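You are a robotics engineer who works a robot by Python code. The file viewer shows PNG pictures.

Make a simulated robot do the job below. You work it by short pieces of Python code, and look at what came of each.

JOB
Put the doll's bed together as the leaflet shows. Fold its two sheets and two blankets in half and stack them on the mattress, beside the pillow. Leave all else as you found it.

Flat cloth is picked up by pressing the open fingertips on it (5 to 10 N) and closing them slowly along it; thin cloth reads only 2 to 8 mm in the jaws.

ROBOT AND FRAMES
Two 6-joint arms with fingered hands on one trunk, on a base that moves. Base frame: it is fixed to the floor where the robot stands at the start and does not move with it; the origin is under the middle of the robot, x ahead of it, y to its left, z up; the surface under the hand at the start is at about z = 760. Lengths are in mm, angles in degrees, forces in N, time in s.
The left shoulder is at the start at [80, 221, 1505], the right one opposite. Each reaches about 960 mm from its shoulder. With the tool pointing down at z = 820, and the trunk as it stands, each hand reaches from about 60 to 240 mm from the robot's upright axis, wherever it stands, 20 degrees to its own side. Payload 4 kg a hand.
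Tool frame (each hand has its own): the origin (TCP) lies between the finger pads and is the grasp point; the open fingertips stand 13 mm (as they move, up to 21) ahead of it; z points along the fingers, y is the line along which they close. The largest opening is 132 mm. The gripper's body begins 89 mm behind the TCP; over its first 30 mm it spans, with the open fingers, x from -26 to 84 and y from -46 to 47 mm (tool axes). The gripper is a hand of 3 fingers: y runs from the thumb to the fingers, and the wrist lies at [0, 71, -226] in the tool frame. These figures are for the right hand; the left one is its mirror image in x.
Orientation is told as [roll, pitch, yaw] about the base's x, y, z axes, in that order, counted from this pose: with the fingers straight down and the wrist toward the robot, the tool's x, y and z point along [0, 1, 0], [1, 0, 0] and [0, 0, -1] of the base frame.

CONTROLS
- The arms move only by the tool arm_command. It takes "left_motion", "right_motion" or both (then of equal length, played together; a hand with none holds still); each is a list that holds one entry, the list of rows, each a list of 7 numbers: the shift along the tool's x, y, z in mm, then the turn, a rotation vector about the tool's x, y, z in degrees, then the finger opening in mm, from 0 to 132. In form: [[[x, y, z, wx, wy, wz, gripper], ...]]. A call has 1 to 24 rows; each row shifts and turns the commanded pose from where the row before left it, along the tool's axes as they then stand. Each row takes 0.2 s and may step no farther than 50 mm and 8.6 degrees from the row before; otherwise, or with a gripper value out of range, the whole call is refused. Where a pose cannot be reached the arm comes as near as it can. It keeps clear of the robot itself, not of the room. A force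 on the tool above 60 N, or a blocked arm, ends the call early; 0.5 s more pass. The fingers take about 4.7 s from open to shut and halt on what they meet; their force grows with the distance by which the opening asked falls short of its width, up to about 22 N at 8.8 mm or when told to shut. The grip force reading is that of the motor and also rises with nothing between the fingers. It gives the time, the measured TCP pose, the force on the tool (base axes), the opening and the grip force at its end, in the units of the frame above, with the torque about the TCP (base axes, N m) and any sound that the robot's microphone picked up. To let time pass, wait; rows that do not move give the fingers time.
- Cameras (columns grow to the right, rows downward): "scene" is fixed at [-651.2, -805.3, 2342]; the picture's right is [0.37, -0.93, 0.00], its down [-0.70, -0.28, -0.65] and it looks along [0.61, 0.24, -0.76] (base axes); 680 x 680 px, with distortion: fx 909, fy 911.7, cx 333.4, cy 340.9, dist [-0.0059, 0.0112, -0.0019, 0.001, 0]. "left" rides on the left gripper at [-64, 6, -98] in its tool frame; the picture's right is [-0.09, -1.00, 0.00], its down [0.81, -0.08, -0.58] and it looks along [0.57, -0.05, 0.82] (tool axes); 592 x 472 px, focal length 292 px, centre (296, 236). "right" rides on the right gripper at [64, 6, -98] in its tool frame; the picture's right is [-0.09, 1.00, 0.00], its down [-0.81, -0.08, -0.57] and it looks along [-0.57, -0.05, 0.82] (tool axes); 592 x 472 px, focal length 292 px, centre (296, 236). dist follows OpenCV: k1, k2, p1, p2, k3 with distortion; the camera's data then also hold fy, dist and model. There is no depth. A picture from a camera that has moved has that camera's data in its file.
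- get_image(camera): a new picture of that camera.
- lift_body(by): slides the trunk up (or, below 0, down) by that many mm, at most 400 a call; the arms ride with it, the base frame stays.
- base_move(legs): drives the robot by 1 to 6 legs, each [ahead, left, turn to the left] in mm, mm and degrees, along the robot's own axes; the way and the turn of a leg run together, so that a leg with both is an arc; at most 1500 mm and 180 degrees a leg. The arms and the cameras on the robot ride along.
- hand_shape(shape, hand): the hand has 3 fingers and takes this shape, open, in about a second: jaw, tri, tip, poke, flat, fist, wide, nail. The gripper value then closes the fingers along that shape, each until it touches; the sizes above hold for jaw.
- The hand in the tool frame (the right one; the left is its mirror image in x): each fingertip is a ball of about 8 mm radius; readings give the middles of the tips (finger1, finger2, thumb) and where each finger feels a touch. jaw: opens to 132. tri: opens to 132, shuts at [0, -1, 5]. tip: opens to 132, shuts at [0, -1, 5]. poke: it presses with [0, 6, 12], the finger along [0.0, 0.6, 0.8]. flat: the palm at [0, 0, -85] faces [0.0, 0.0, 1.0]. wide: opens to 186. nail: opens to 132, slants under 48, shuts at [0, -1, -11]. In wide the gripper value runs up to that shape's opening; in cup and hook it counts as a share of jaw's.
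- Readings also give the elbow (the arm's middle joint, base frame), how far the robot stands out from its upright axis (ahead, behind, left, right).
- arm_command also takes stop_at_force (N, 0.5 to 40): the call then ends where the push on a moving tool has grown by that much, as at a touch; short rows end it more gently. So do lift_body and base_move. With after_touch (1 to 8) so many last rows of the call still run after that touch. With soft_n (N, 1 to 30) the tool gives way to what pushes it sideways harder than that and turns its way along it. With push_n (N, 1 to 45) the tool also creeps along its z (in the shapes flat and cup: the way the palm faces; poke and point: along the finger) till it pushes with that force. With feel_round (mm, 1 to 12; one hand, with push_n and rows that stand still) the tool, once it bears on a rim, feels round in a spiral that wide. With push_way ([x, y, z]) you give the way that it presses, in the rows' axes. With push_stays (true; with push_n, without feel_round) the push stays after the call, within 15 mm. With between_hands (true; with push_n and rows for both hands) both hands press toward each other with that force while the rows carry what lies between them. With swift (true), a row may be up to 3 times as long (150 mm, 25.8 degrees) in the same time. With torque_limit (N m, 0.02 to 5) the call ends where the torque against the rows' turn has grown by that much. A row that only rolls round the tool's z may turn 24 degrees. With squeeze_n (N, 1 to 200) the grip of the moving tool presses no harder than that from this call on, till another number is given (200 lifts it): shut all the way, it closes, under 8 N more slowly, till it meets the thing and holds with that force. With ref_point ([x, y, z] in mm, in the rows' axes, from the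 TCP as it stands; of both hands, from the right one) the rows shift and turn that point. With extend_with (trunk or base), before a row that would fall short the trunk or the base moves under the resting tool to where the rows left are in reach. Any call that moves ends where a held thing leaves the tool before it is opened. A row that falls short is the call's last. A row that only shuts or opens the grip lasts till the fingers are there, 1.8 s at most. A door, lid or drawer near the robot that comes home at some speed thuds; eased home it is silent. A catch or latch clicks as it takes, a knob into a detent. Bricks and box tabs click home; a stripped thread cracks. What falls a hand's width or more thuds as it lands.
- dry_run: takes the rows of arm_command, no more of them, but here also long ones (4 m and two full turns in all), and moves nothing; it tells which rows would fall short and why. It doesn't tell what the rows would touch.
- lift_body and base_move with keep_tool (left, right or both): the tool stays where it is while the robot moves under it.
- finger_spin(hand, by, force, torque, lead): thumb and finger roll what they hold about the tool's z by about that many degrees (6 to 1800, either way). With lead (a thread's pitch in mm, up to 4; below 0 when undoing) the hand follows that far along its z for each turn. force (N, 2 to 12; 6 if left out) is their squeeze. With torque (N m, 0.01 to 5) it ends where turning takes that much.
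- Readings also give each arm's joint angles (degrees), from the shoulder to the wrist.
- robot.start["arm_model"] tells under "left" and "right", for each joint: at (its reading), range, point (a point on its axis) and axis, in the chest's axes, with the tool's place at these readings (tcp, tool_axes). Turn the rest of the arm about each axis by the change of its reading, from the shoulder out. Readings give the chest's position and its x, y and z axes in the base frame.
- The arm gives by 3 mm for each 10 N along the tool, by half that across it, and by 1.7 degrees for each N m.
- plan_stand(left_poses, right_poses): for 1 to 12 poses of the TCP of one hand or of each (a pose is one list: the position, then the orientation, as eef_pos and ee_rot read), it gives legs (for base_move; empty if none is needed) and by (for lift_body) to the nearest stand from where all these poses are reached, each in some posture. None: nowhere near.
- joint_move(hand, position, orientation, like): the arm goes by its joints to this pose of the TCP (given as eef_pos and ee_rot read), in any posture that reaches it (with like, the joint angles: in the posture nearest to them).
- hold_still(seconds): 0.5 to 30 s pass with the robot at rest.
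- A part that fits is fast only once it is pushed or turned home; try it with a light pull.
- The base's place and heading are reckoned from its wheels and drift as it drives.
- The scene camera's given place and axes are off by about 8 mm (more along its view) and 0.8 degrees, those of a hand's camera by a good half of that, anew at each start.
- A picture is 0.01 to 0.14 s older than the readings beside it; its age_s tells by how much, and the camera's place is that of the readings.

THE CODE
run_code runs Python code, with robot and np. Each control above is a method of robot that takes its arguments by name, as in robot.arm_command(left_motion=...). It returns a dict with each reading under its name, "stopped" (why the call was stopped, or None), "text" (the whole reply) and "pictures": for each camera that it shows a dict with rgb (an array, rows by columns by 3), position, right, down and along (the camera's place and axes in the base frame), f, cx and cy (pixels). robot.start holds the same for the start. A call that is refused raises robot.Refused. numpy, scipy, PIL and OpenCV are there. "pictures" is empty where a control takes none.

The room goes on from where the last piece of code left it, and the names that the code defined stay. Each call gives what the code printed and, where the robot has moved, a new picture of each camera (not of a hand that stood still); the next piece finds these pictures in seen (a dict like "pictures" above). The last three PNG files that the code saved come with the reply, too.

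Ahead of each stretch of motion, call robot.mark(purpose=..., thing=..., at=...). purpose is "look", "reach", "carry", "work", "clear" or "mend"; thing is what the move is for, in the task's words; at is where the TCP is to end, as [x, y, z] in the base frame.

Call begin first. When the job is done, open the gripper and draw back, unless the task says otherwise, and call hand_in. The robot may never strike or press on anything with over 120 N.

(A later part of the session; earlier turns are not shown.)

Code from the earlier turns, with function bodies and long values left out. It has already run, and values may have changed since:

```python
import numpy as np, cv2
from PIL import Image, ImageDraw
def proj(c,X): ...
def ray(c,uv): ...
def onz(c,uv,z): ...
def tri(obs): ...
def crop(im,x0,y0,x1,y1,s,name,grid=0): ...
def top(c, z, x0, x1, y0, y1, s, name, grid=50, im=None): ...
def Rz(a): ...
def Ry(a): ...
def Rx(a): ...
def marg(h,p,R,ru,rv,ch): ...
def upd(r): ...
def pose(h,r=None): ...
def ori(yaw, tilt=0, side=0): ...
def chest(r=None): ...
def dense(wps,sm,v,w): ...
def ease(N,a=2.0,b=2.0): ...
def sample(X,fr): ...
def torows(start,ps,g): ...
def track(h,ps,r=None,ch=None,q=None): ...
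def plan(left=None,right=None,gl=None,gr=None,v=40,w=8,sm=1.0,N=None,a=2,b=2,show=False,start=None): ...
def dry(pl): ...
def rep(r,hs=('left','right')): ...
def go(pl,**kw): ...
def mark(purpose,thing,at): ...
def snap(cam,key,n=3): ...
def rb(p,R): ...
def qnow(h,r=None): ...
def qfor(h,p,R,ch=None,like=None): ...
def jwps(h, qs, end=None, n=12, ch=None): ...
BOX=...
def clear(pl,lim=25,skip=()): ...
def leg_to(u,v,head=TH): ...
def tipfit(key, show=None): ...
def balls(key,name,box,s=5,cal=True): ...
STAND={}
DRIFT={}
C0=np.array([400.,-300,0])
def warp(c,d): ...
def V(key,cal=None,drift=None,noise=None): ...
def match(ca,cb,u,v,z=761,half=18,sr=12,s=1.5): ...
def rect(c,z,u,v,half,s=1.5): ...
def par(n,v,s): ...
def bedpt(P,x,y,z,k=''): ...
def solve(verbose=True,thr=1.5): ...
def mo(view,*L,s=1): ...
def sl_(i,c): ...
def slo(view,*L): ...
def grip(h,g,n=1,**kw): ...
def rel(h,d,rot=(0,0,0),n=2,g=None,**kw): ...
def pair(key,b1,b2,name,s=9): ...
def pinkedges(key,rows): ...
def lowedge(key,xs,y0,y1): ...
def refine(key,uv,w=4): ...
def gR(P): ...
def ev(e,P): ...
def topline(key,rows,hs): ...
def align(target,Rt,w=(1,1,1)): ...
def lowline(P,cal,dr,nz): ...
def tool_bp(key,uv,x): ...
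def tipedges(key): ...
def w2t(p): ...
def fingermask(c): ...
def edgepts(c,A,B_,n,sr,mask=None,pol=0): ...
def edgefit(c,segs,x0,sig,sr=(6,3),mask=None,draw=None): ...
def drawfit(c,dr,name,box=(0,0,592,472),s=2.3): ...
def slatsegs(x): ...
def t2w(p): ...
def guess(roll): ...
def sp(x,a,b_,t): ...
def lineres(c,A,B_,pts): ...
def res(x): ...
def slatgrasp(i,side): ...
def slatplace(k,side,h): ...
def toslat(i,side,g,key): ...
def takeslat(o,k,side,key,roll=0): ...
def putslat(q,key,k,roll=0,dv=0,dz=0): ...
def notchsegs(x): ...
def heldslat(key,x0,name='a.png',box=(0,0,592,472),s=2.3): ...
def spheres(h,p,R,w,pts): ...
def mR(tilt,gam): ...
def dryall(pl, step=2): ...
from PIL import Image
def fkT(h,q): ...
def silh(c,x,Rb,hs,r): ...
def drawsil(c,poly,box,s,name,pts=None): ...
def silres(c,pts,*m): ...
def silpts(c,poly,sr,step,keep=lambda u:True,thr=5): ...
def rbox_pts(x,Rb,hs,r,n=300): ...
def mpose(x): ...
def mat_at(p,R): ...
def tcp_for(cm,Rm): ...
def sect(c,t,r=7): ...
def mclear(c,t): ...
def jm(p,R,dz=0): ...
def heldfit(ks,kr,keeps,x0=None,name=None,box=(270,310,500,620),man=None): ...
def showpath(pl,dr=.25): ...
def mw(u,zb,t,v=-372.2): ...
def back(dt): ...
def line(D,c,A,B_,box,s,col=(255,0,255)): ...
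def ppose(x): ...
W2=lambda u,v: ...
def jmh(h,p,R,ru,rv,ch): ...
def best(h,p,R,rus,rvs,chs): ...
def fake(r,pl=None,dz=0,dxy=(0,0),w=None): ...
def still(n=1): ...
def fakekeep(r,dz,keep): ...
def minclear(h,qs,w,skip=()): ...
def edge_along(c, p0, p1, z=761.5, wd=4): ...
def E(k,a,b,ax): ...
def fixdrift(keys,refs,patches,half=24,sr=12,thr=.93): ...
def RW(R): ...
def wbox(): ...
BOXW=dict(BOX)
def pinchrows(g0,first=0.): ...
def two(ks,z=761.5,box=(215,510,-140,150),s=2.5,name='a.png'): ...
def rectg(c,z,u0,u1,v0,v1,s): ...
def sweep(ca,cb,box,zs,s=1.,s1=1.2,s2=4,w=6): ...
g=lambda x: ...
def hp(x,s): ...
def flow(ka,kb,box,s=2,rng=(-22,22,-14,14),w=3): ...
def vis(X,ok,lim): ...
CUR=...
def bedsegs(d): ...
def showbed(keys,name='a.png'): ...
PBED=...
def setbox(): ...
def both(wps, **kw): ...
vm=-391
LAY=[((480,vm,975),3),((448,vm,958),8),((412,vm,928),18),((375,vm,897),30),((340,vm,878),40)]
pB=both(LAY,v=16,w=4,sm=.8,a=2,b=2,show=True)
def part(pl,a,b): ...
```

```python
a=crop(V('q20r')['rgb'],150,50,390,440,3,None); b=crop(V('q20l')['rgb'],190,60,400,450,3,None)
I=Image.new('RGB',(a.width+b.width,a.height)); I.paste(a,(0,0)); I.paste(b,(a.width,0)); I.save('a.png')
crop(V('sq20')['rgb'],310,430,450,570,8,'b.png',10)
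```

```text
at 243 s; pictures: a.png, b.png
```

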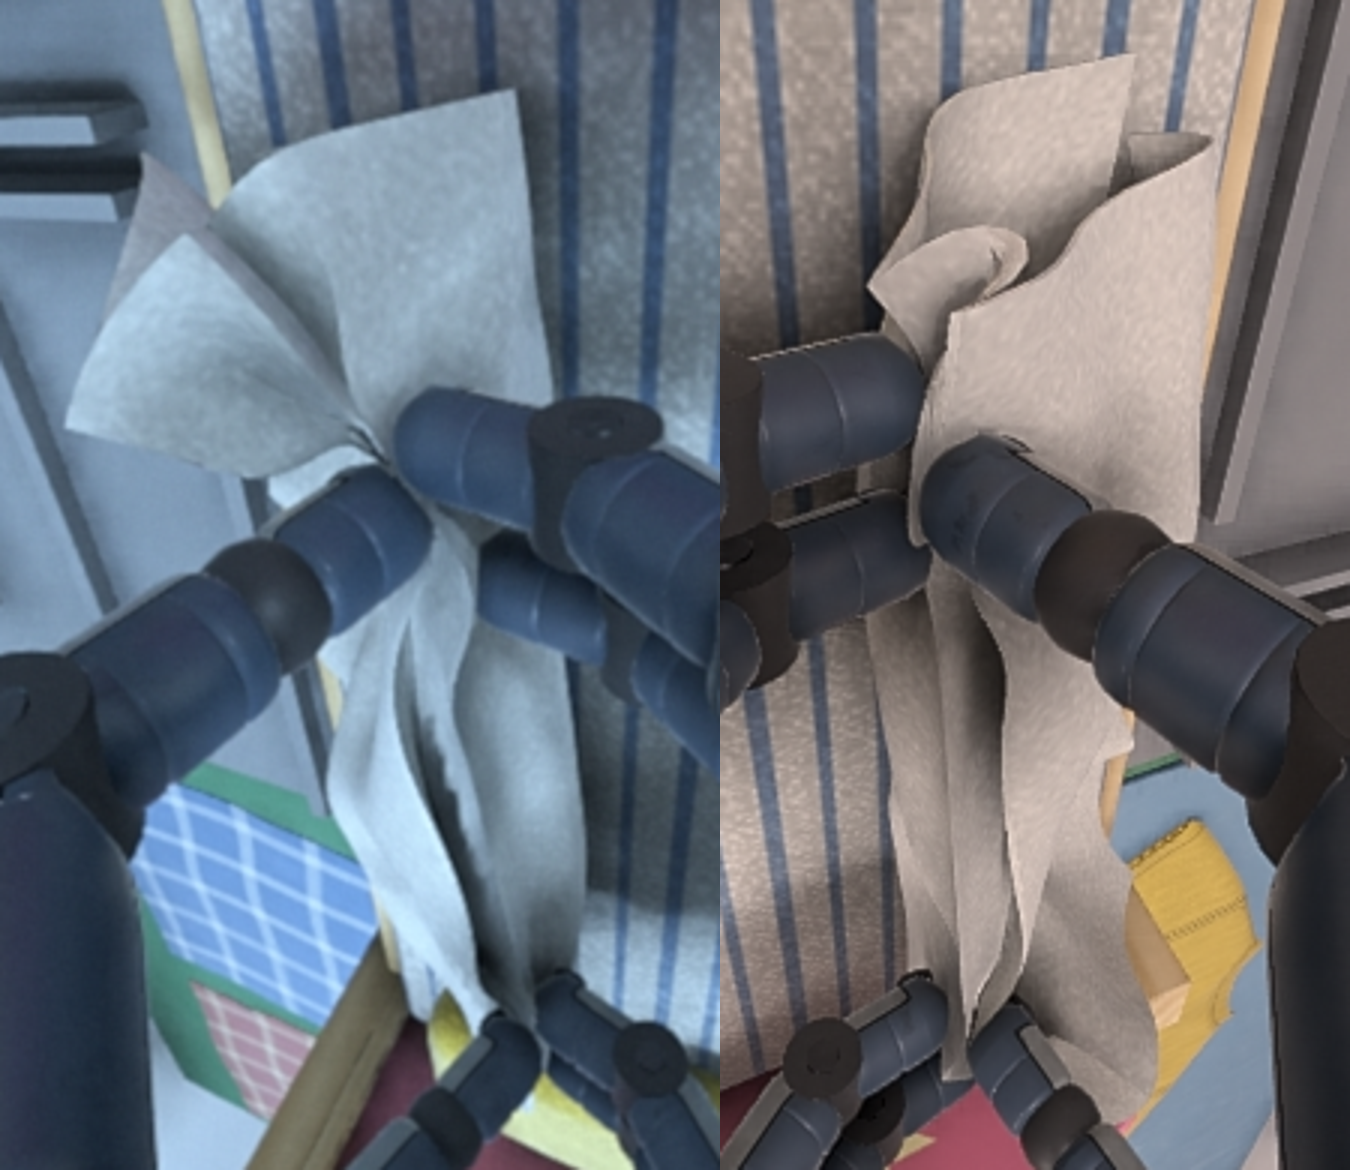

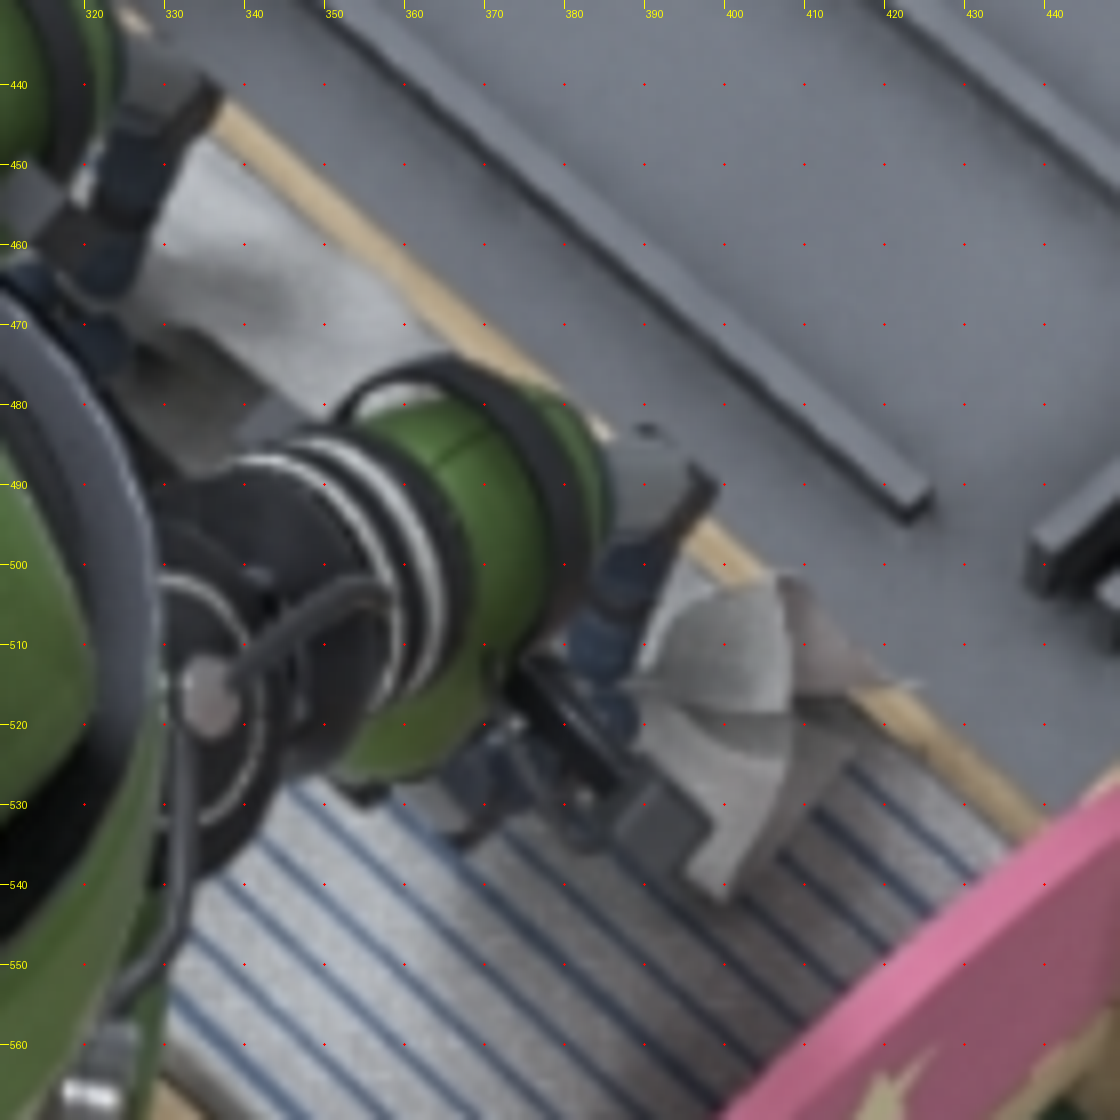

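```python
r=go(part(pB,13,18))
snap('left','q21l'); snap('right','q21r'); snap('scene','sq21',5); STAND['q21l']=STAND['q21r']=CUR
two(('q21l','q21r'),z=857,box=(260,500,-580,-200),s=2)
crop(V('sq21')['rgb'],310,430,450,590,7,'b.png',10)
```

```text
left T [ 339.3 -314.8  878.9] rpy [  -0.1   40.1 -180. ] F [ 1.8 -1.1  1.5] M [ -96.  286. -140.] w 10.4 gf 22.2 q [-53.9, -29.0, 0.0, 113.9, -81.5, -53.2, -91.0]
right T [ 339.3 -467.   878.7] rpy [  -0.3   40.2 -180. ] F [ 0.2  4.6 -2. ] M [-271. -177. -300.] w 9.6 gf 22.4 q [-51.1, -31.1, 0.0, 114.9, -82.4, -51.0, -89.8]
t 244.7 stopped: None chest z 1420.7 {"left joints allow a turn about the tool's z of": [30.0, -300.0], "right joints allow a turn about the tool's z of": [300.0, -30.0]}
at 245 s; pictures: scene, right, left, a.png, b.png
```

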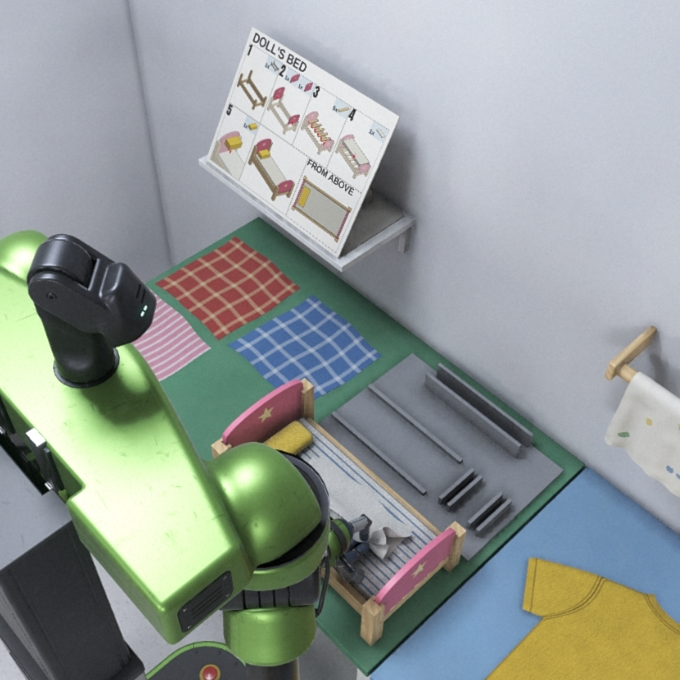

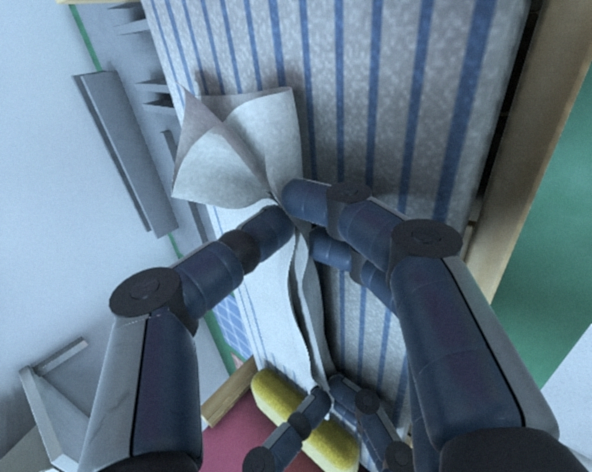

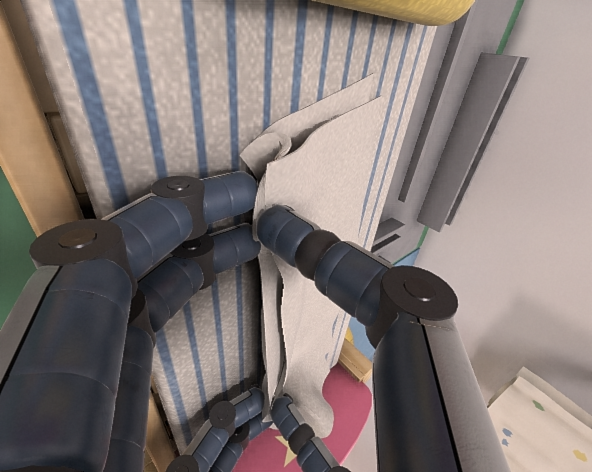

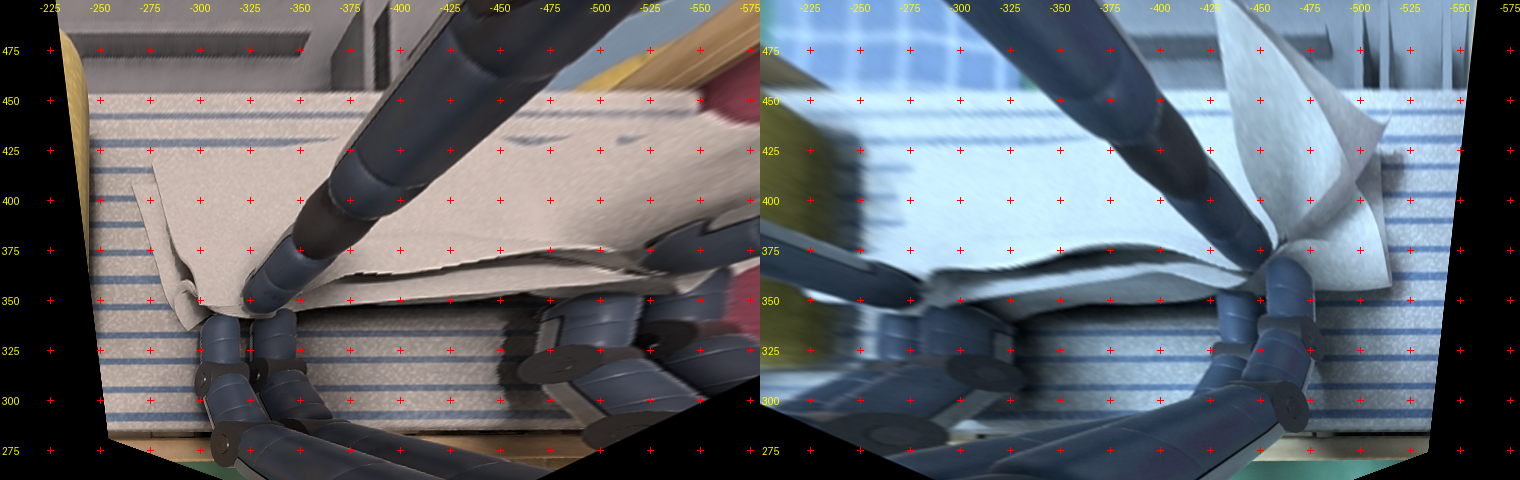

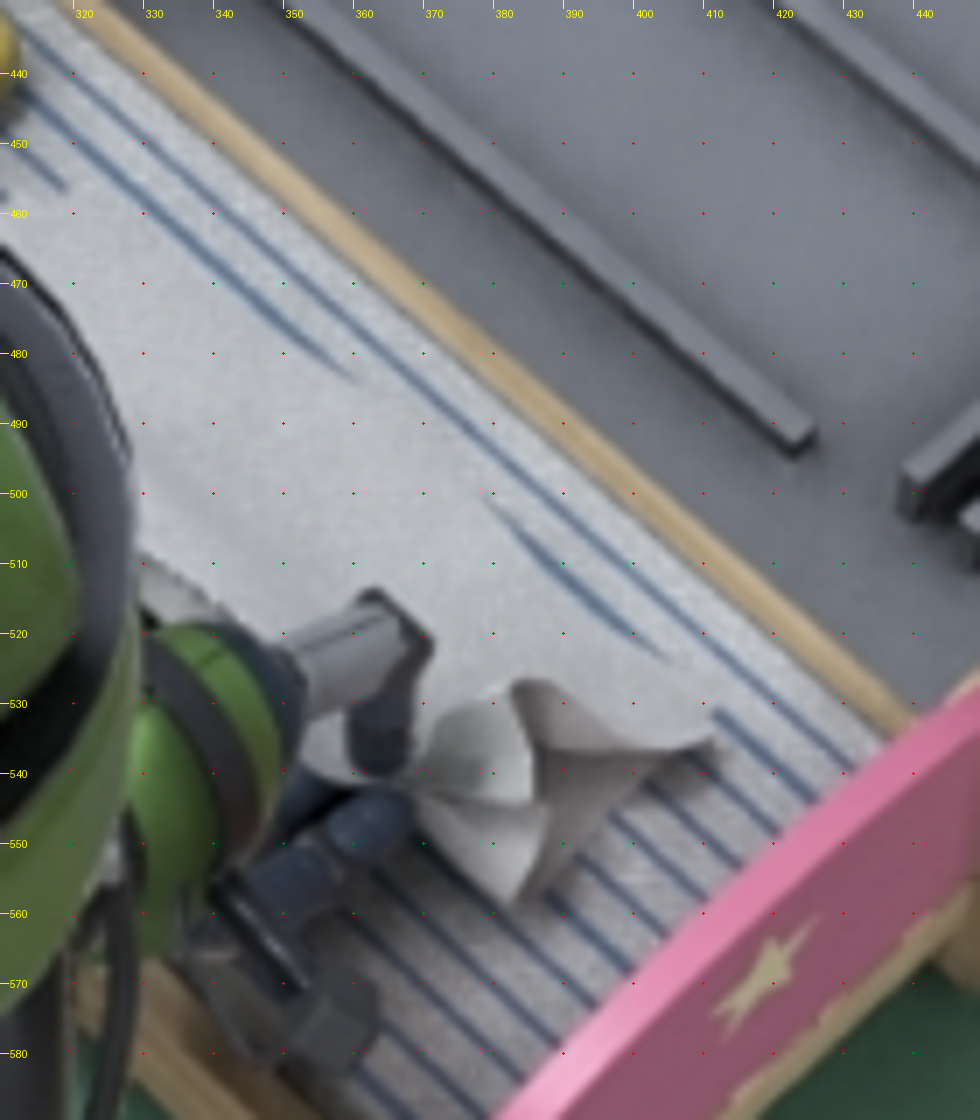

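```python
mark('clear','white sheet',[285,-315,900])
r=grip(['left','right'],26,1)
snap('left','q22l'); snap('right','q22r'); STAND['q22l']=STAND['q22r']=CUR
two(('q22l','q22r'),z=857,box=(260,500,-580,-200),s=2)
pB=both([((322,vm,881),37),((300,vm,884),31),((282,vm,895),24)],v=10,w=4,sm=.8,a=1,b=2); clear(pB,40); ok=dryall(pB)
```

```text
left T [ 338.8 -314.9  878.7] rpy [ -0.2  40.  180. ] F [1.9 1.1 0.1] M [ -92.  156. -170.] w 28.1 gf 0.0 q [-54.0, -29.0, 0.0, 113.9, -81.4, -53.3, -91.2]
right T [ 339.4 -467.3  878.9] rpy [  -0.2   40.1 -180. ] F [0.2 2.2 0.3] M [-264. -120. -270.] w 26.5 gf 0.1 q [-51.0, -31.1, 0.0, 115.0, -82.2, -50.9, -90.0]
t 246.2 stopped: None chest z 1420.7 {'left_mean force': [1.8, -0.43, 0.88], 'left_touch': [None, [11.9, 27.0, 10.5], None], 'right_mean force': [1.52, 2.44, -0.83], 'right_touch': [[12.1, 27.2, 10.1], [-10.6, 27.2, 10.6], None], "left joints allow a turn about the tool's z of": [30.0, -300.0], "right joints allow a turn about the tool's z of": [300.0, -30.0]}
[[[-12.2, 21.2, 5.0], [11.2, 21.1, 5.0], [-0.1, -22.2, 4.3]], [[11.8, 20.8, 5.2], [-12.1, 20.6, 5.2], [0.7, -23.4, 4.1]]]
left N 8 step 9.4 3.0 ikerr 0.1 margins [50. 35. 21. 84. 52. 61.] dq 4.0 qend [ -57.  -31.  126.  -57.  -63. -111.]
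right N 8 step 9.4 3.0 ikerr 0.1 margins [52. 33. 20. 83. 54. 61.] dq 5.0 qend [ -55.  -33.  127.  -57.  -61. -111.]
left clearance {'railN': (23, 'finger', 3), 'mattress': (-1, 'finger', 0)}
right clearance {'railN': (24, 'finger', 3), 'mattress': (-1, 'finger', 0), 'fboard': (29, 'cam', 0)}
arm to arm (36, 'wrist', 'wrist', 1)
['every row is in reach']
at 246 s; pictures: scene, right, left, a.png
```

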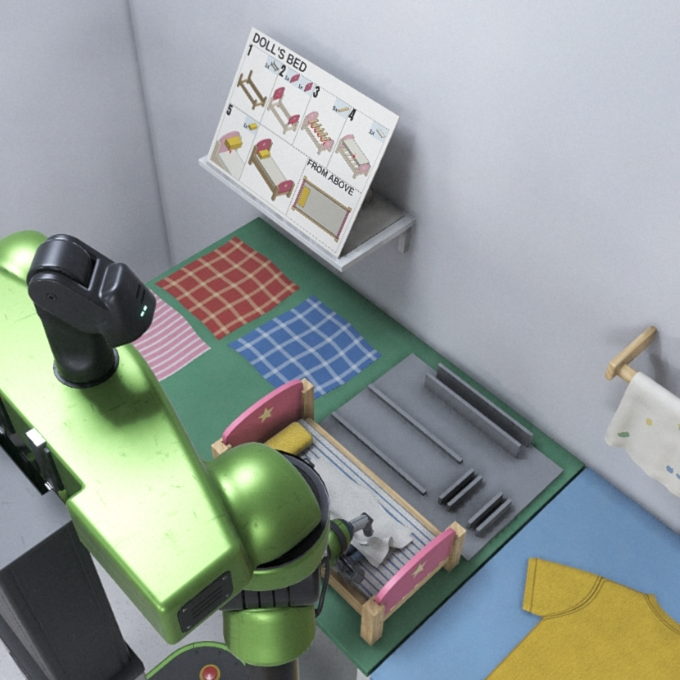

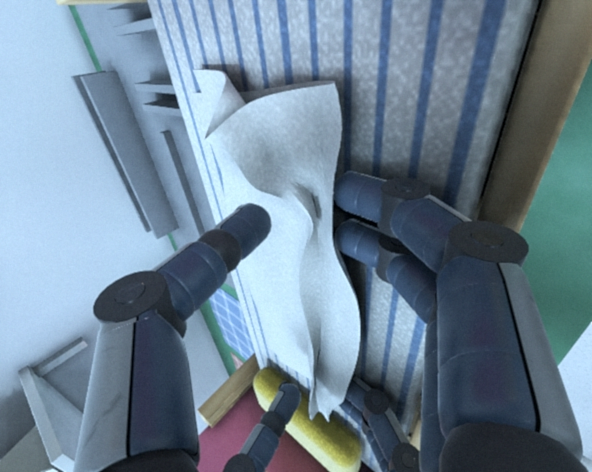

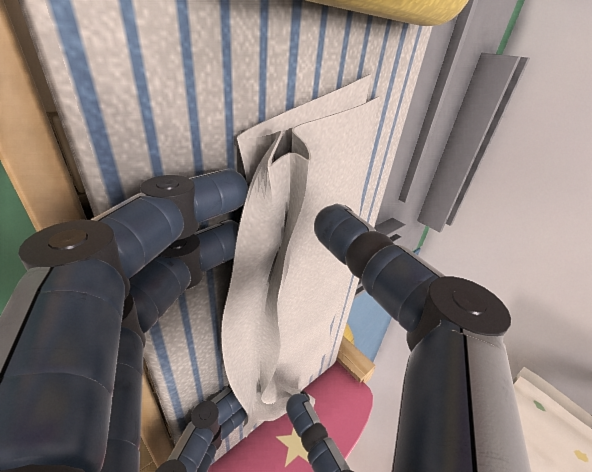

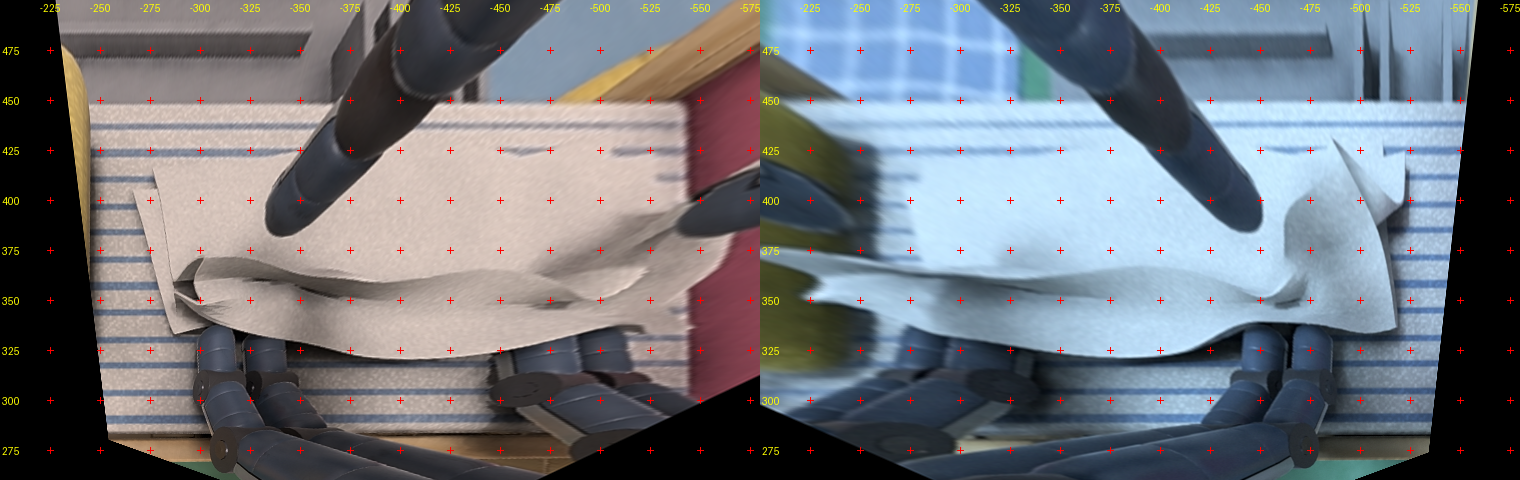

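```python
import inspect
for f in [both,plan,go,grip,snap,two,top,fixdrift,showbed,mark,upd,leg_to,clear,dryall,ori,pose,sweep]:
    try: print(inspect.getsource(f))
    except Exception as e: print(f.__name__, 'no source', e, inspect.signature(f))
print(pose('left'),pose('right'))
```

```text
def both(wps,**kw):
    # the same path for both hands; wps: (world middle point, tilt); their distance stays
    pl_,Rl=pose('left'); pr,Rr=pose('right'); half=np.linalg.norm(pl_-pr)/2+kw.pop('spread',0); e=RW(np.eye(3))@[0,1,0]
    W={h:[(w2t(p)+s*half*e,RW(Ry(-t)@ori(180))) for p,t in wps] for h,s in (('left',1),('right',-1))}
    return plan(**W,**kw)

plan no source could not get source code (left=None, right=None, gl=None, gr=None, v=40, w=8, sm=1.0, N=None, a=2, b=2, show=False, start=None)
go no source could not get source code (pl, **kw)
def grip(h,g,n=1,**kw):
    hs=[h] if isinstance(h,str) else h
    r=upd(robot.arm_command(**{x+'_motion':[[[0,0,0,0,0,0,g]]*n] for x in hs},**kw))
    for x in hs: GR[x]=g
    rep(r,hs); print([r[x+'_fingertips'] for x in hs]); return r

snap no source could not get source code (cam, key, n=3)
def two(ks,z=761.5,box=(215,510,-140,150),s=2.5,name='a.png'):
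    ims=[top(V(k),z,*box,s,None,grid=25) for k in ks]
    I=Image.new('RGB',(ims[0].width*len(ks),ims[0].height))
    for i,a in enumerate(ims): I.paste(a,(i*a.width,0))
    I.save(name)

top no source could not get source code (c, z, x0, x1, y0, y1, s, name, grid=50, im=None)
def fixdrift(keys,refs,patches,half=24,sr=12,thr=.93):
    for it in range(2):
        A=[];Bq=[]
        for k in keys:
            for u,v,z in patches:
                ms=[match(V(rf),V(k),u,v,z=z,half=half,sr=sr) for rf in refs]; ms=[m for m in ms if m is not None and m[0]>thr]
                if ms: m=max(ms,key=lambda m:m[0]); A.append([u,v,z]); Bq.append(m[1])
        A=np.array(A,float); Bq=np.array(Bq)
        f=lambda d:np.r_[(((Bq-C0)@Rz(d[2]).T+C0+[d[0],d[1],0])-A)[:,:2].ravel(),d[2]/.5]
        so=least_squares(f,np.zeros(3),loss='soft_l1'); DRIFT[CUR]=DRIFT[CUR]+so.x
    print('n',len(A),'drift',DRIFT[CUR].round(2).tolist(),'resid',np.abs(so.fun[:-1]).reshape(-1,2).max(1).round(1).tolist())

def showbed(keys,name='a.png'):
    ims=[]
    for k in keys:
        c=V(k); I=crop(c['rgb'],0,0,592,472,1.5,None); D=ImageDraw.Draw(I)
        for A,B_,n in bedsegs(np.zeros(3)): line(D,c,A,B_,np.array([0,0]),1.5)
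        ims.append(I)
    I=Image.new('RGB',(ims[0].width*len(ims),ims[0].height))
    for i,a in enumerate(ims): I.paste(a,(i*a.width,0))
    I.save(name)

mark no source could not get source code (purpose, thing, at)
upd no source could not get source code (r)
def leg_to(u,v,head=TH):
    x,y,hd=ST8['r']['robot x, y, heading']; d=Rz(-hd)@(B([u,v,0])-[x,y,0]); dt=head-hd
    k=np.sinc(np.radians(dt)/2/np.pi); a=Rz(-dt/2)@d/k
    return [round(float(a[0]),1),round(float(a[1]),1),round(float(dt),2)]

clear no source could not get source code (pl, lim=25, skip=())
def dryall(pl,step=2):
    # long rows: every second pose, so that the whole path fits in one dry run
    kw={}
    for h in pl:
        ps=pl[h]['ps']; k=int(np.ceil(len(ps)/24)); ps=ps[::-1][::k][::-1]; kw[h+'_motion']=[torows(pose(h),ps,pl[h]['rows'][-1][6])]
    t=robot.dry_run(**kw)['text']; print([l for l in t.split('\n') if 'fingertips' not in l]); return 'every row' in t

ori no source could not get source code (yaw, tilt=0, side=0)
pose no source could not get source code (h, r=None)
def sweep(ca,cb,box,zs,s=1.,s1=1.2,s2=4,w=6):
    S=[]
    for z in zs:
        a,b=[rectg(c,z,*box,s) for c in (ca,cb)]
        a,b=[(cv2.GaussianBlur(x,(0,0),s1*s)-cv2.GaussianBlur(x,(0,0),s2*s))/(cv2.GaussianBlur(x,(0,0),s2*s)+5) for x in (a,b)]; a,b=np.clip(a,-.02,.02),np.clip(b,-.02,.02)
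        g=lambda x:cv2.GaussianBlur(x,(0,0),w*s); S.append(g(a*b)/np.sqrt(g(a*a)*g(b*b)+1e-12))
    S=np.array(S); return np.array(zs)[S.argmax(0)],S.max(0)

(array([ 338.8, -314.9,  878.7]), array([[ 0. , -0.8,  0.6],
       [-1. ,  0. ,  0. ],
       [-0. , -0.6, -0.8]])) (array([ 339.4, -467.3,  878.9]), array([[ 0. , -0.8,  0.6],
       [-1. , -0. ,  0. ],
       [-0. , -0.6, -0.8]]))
at 246 s; pictures: none, as the robot has not moved
```

```python
for k,cam in (('z0l','left'),('z0r','right'),('z0s','scene')):
    snap(cam,k,3); STAND[k]=CUR
I=Image.new('RGB',(1184*3//2,708))
I.paste(crop(V('z0l')['rgb'],0,0,592,472,1.5,None),(0,0)); I.paste(crop(V('z0r')['rgb'],0,0,592,472,1.5,None),(888,0)); I.save('a.png')
c=V('z0s'); p=proj(c,np.array([372,-390,856.])); print(p)
p=np.ravel(p)
crop(c['rgb'],int(p[0])-110,int(p[1])-110,int(p[0])+110,int(p[1])+110,4,'b.png')
for h in pB: print(h,np.round(pB[h]['rows'],1).tolist())
```

```text
[[342.  508.1]]
left [[-0.5, 3.1, -3.4, -0.8, 0.0, -0.0, 26.0], [-0.9, 6.4, -6.8, -1.8, 0.0, -0.1, 26.0], [-0.5, 6.6, -6.6, -2.1, 0.0, -0.0, 26.0], [-0.1, 6.6, -6.6, -2.5, 0.0, -0.0, 26.0], [-0.0, 5.9, -7.0, -2.8, 0.0, -0.0, 26.0], [-0.0, 5.1, -7.7, -3.0, 0.0, -0.0, 26.0], [0.0, 3.7, -5.9, -2.3, 0.0, 0.0, 26.0], [0.0, 1.3, -1.9, -0.8, -0.0, -0.0, 26.0]]
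right [[-0.5, 3.2, -3.4, -0.8, 0.0, -0.0, 26.0], [-0.9, 6.5, -6.7, -1.8, 0.1, -0.0, 26.0], [-0.5, 6.6, -6.6, -2.1, 0.0, -0.0, 26.0], [-0.1, 6.6, -6.6, -2.5, 0.0, -0.0, 26.0], [-0.0, 5.9, -7.0, -2.8, 0.0, -0.0, 26.0], [-0.0, 5.1, -7.7, -3.0, 0.0, -0.0, 26.0], [-0.0, 3.7, -5.9, -2.3, 0.0, -0.0, 26.0], [0.0, 1.3, -1.9, -0.8, 0.0, 0.0, 26.0]]
at 246 s; pictures: a.png, b.png
```

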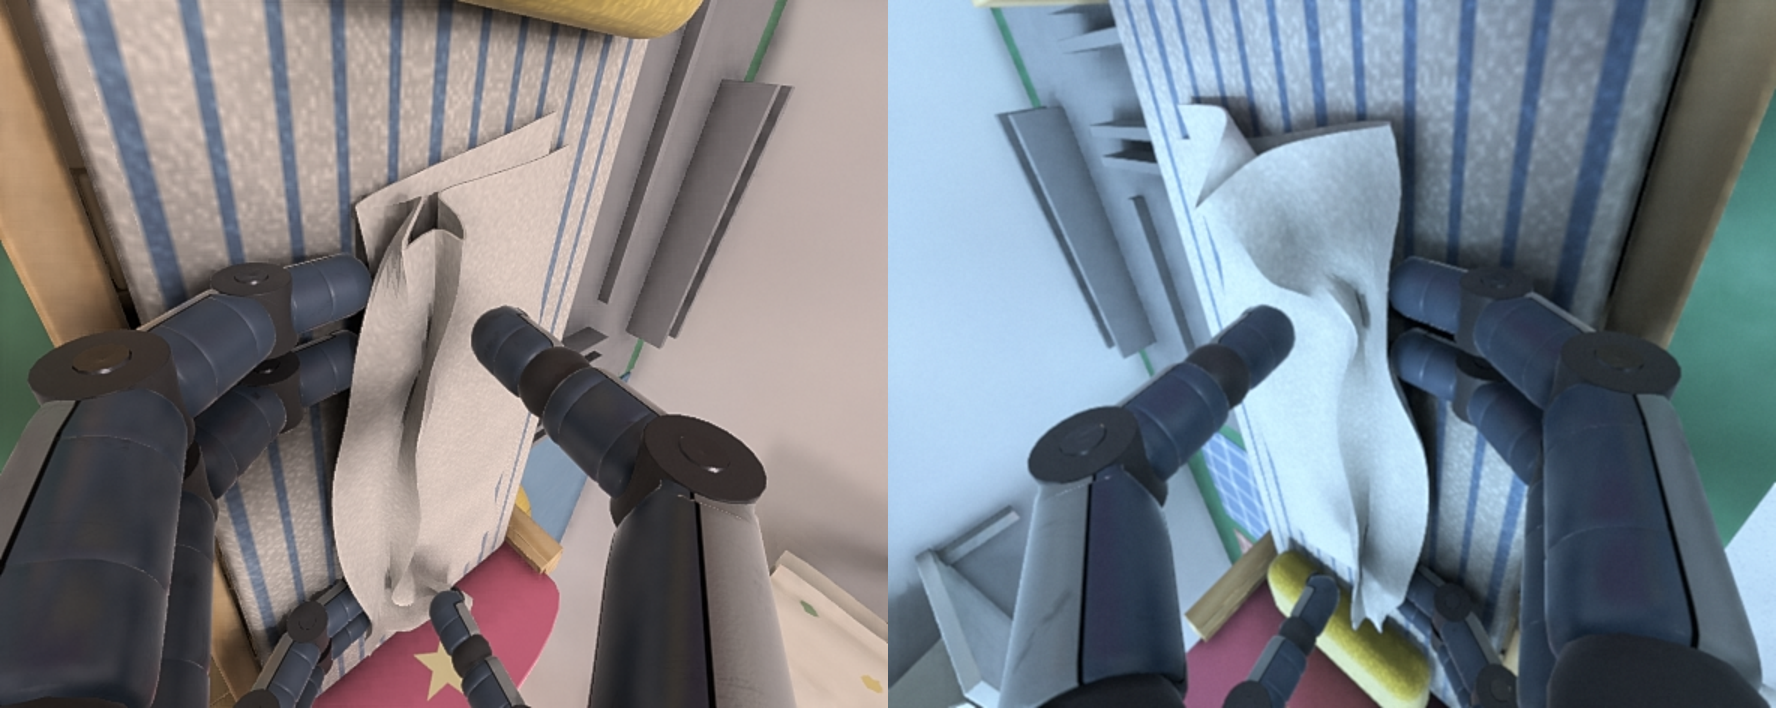

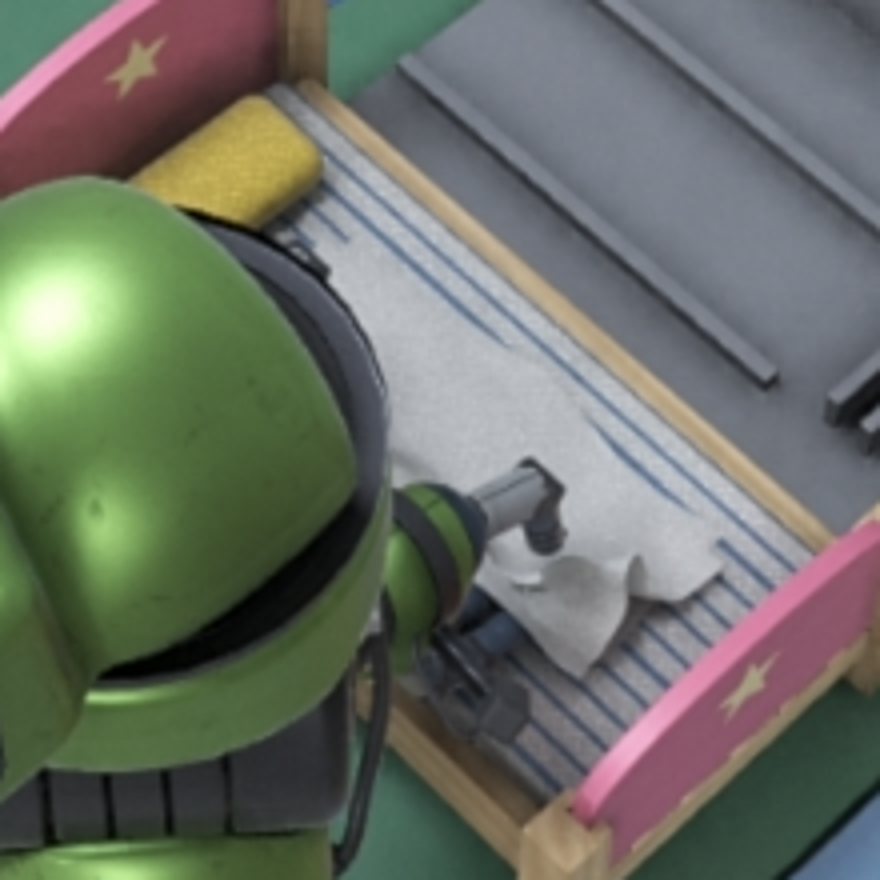

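```python
go(pB)
for k,cam in (('z1l','left'),('z1r','right'),('z1s','scene')):
    snap(cam,k,3); STAND[k]=CUR
def hands(kl,kr,name='a.png',s=1.5):
    a=crop(V(kl)['rgb'],0,0,592,472,s,None); b=crop(V(kr)['rgb'],0,0,592,472,s,None)
    I=Image.new('RGB',(a.width*2,a.height)); I.paste(a,(0,0)); I.paste(b,(a.width,0)); I.save(name)
hands('z1l','z1r')
two(['z1l','z1r'],z=858,box=(260,480,-570,-230),s=2.5,name='b.png')
```

```text
left T [ 281.7 -313.3  894.7] rpy [  -0.2   24.2 -180. ] F [1.7 0.4 0. ] M [-48. 252. -70.] w 26.8 gf 0.1 q [-57.6, -31.7, 0.0, 126.3, -58.1, -63.2, -110.3]
right T [ 282.6 -464.6  894.3] rpy [   0.    23.9 -179.8] F [ 0.3  2.  -0.8] M [-278.  -16. -200.] w 25.2 gf 0.0 q [-55.3, -33.3, 0.0, 127.2, -57.5, -61.6, -110.5]
t 249.0 stopped: None chest z 1420.6 {"left joints allow a turn about the tool's z of": [40.0, -70.0], "right joints allow a turn about the tool's z of": [80.0, -30.0]}
at 249 s; pictures: scene, right, left, a.png, b.png
```

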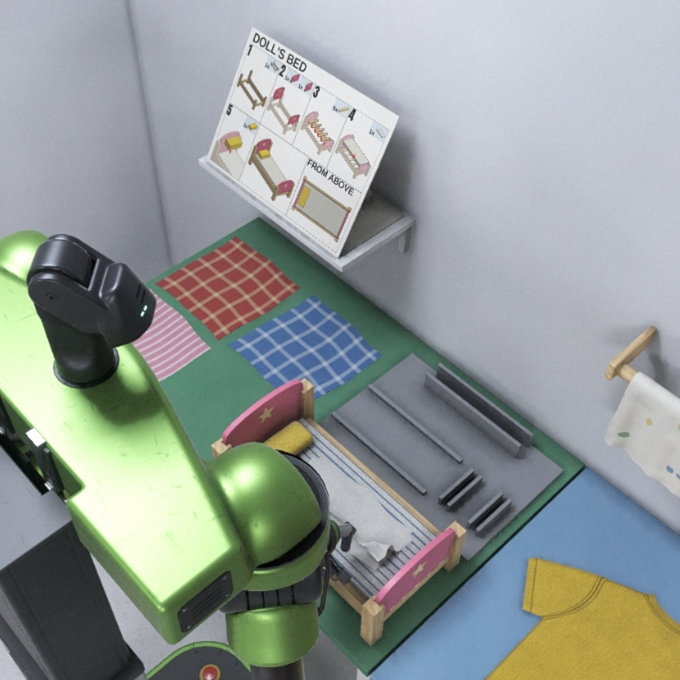

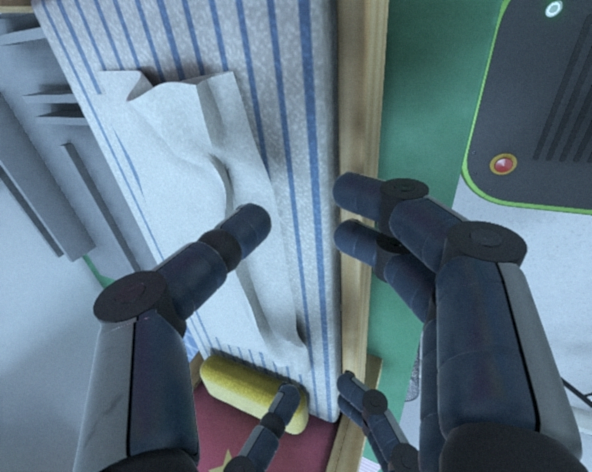

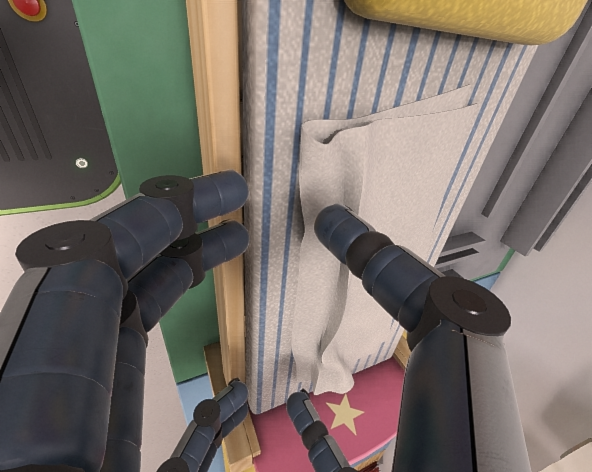

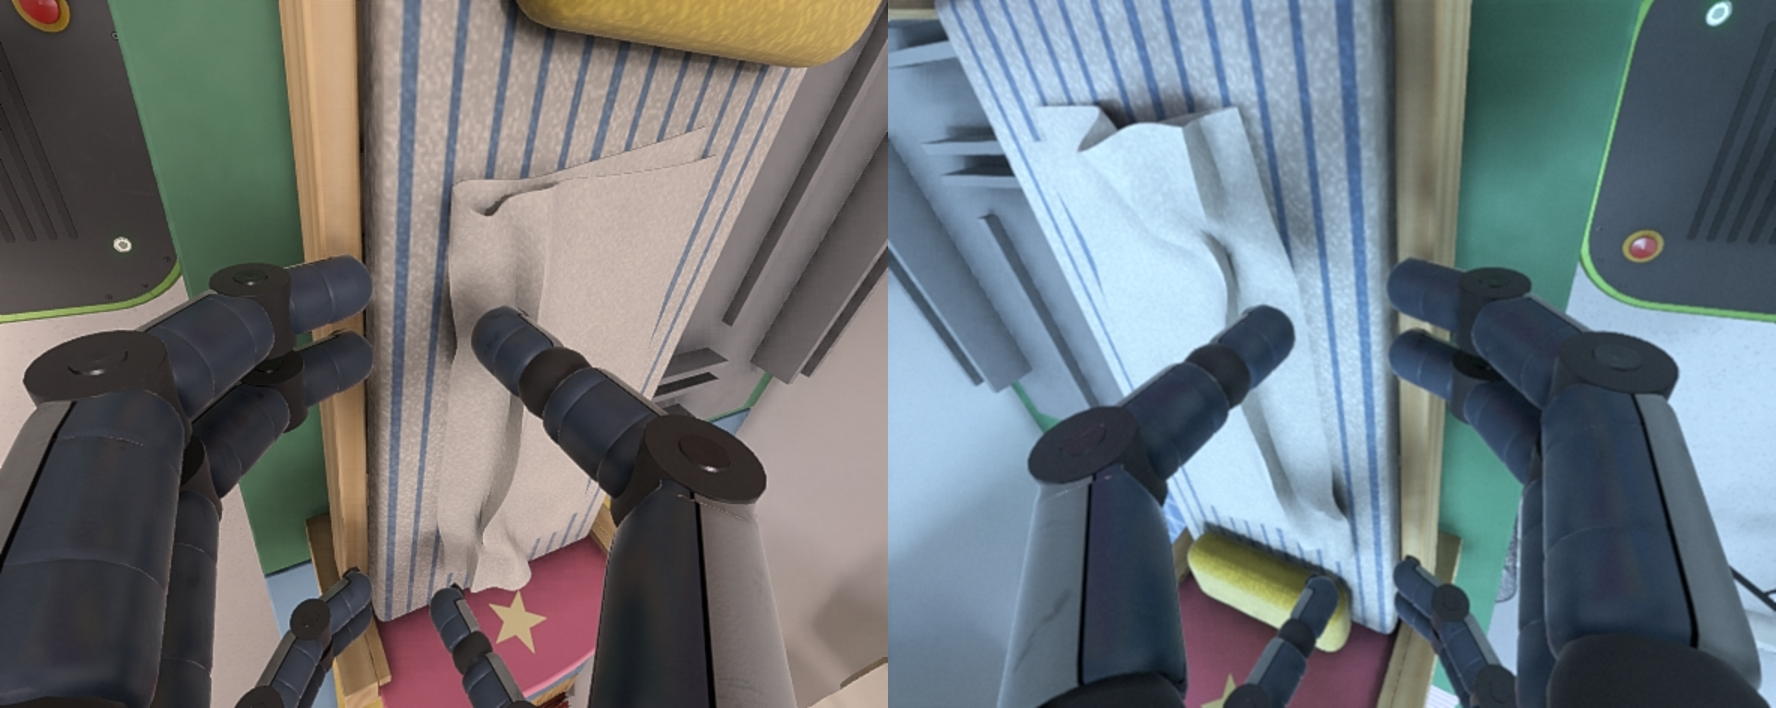

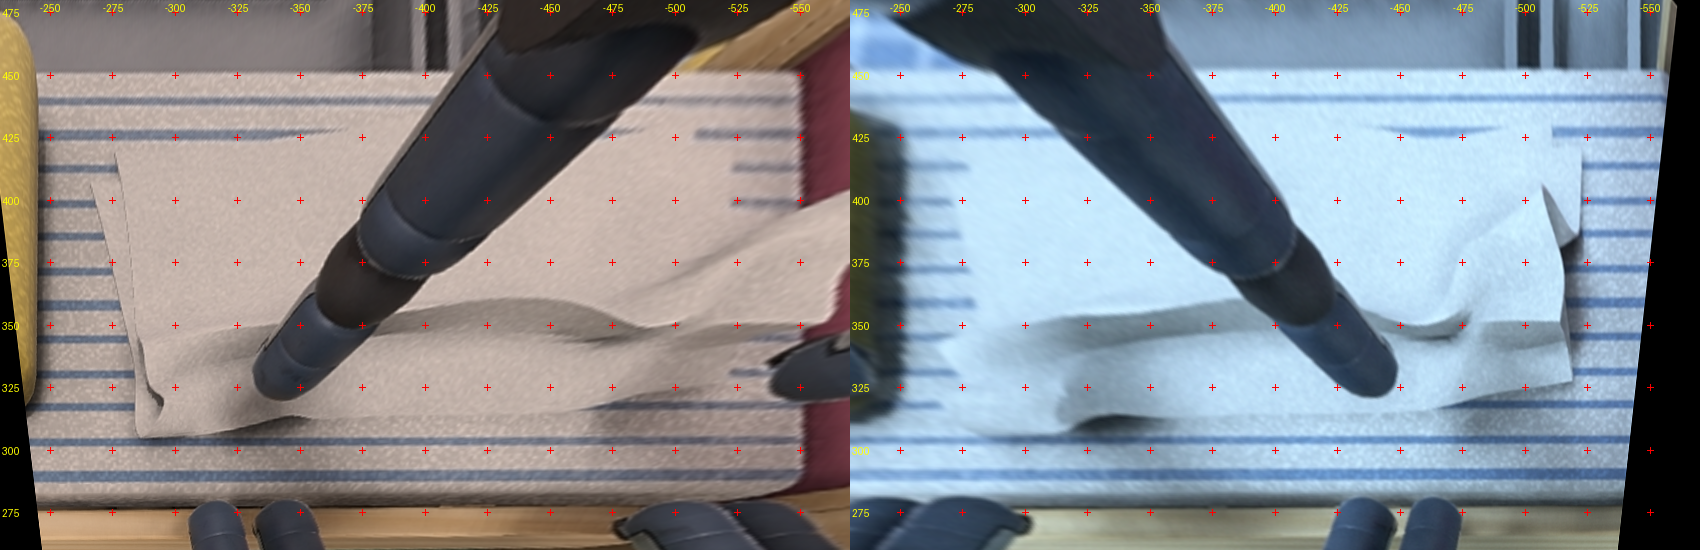

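```python
a=crop(V('z1r')['rgb'],80,40,300,240,4,None); b=crop(V('z0r')['rgb'],170,40,390,240,4,None)
I=Image.new('RGB',(a.width*2,a.height)); I.paste(a,(0,0)); I.paste(b,(a.width,0)); I.save('a.png')
a=crop(V('z1l')['rgb'],270,320,390,420,7,None); b=crop(V('z1s')['rgb'],320,490,440,590,7,None)
I=Image.new('RGB',(a.width*2,a.height)); I.paste(a,(0,0)); I.paste(b,(a.width,0)); I.save('b.png')
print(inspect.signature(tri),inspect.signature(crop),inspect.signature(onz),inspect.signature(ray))
for k in ('z1l','z1r','z0l','z0r'): print(k,V(k)['position'])
```

```text
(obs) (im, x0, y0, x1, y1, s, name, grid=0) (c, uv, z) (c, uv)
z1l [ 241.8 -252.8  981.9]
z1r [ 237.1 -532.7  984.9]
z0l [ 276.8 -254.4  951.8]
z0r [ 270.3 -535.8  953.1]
at 249 s; pictures: a.png, b.png
```

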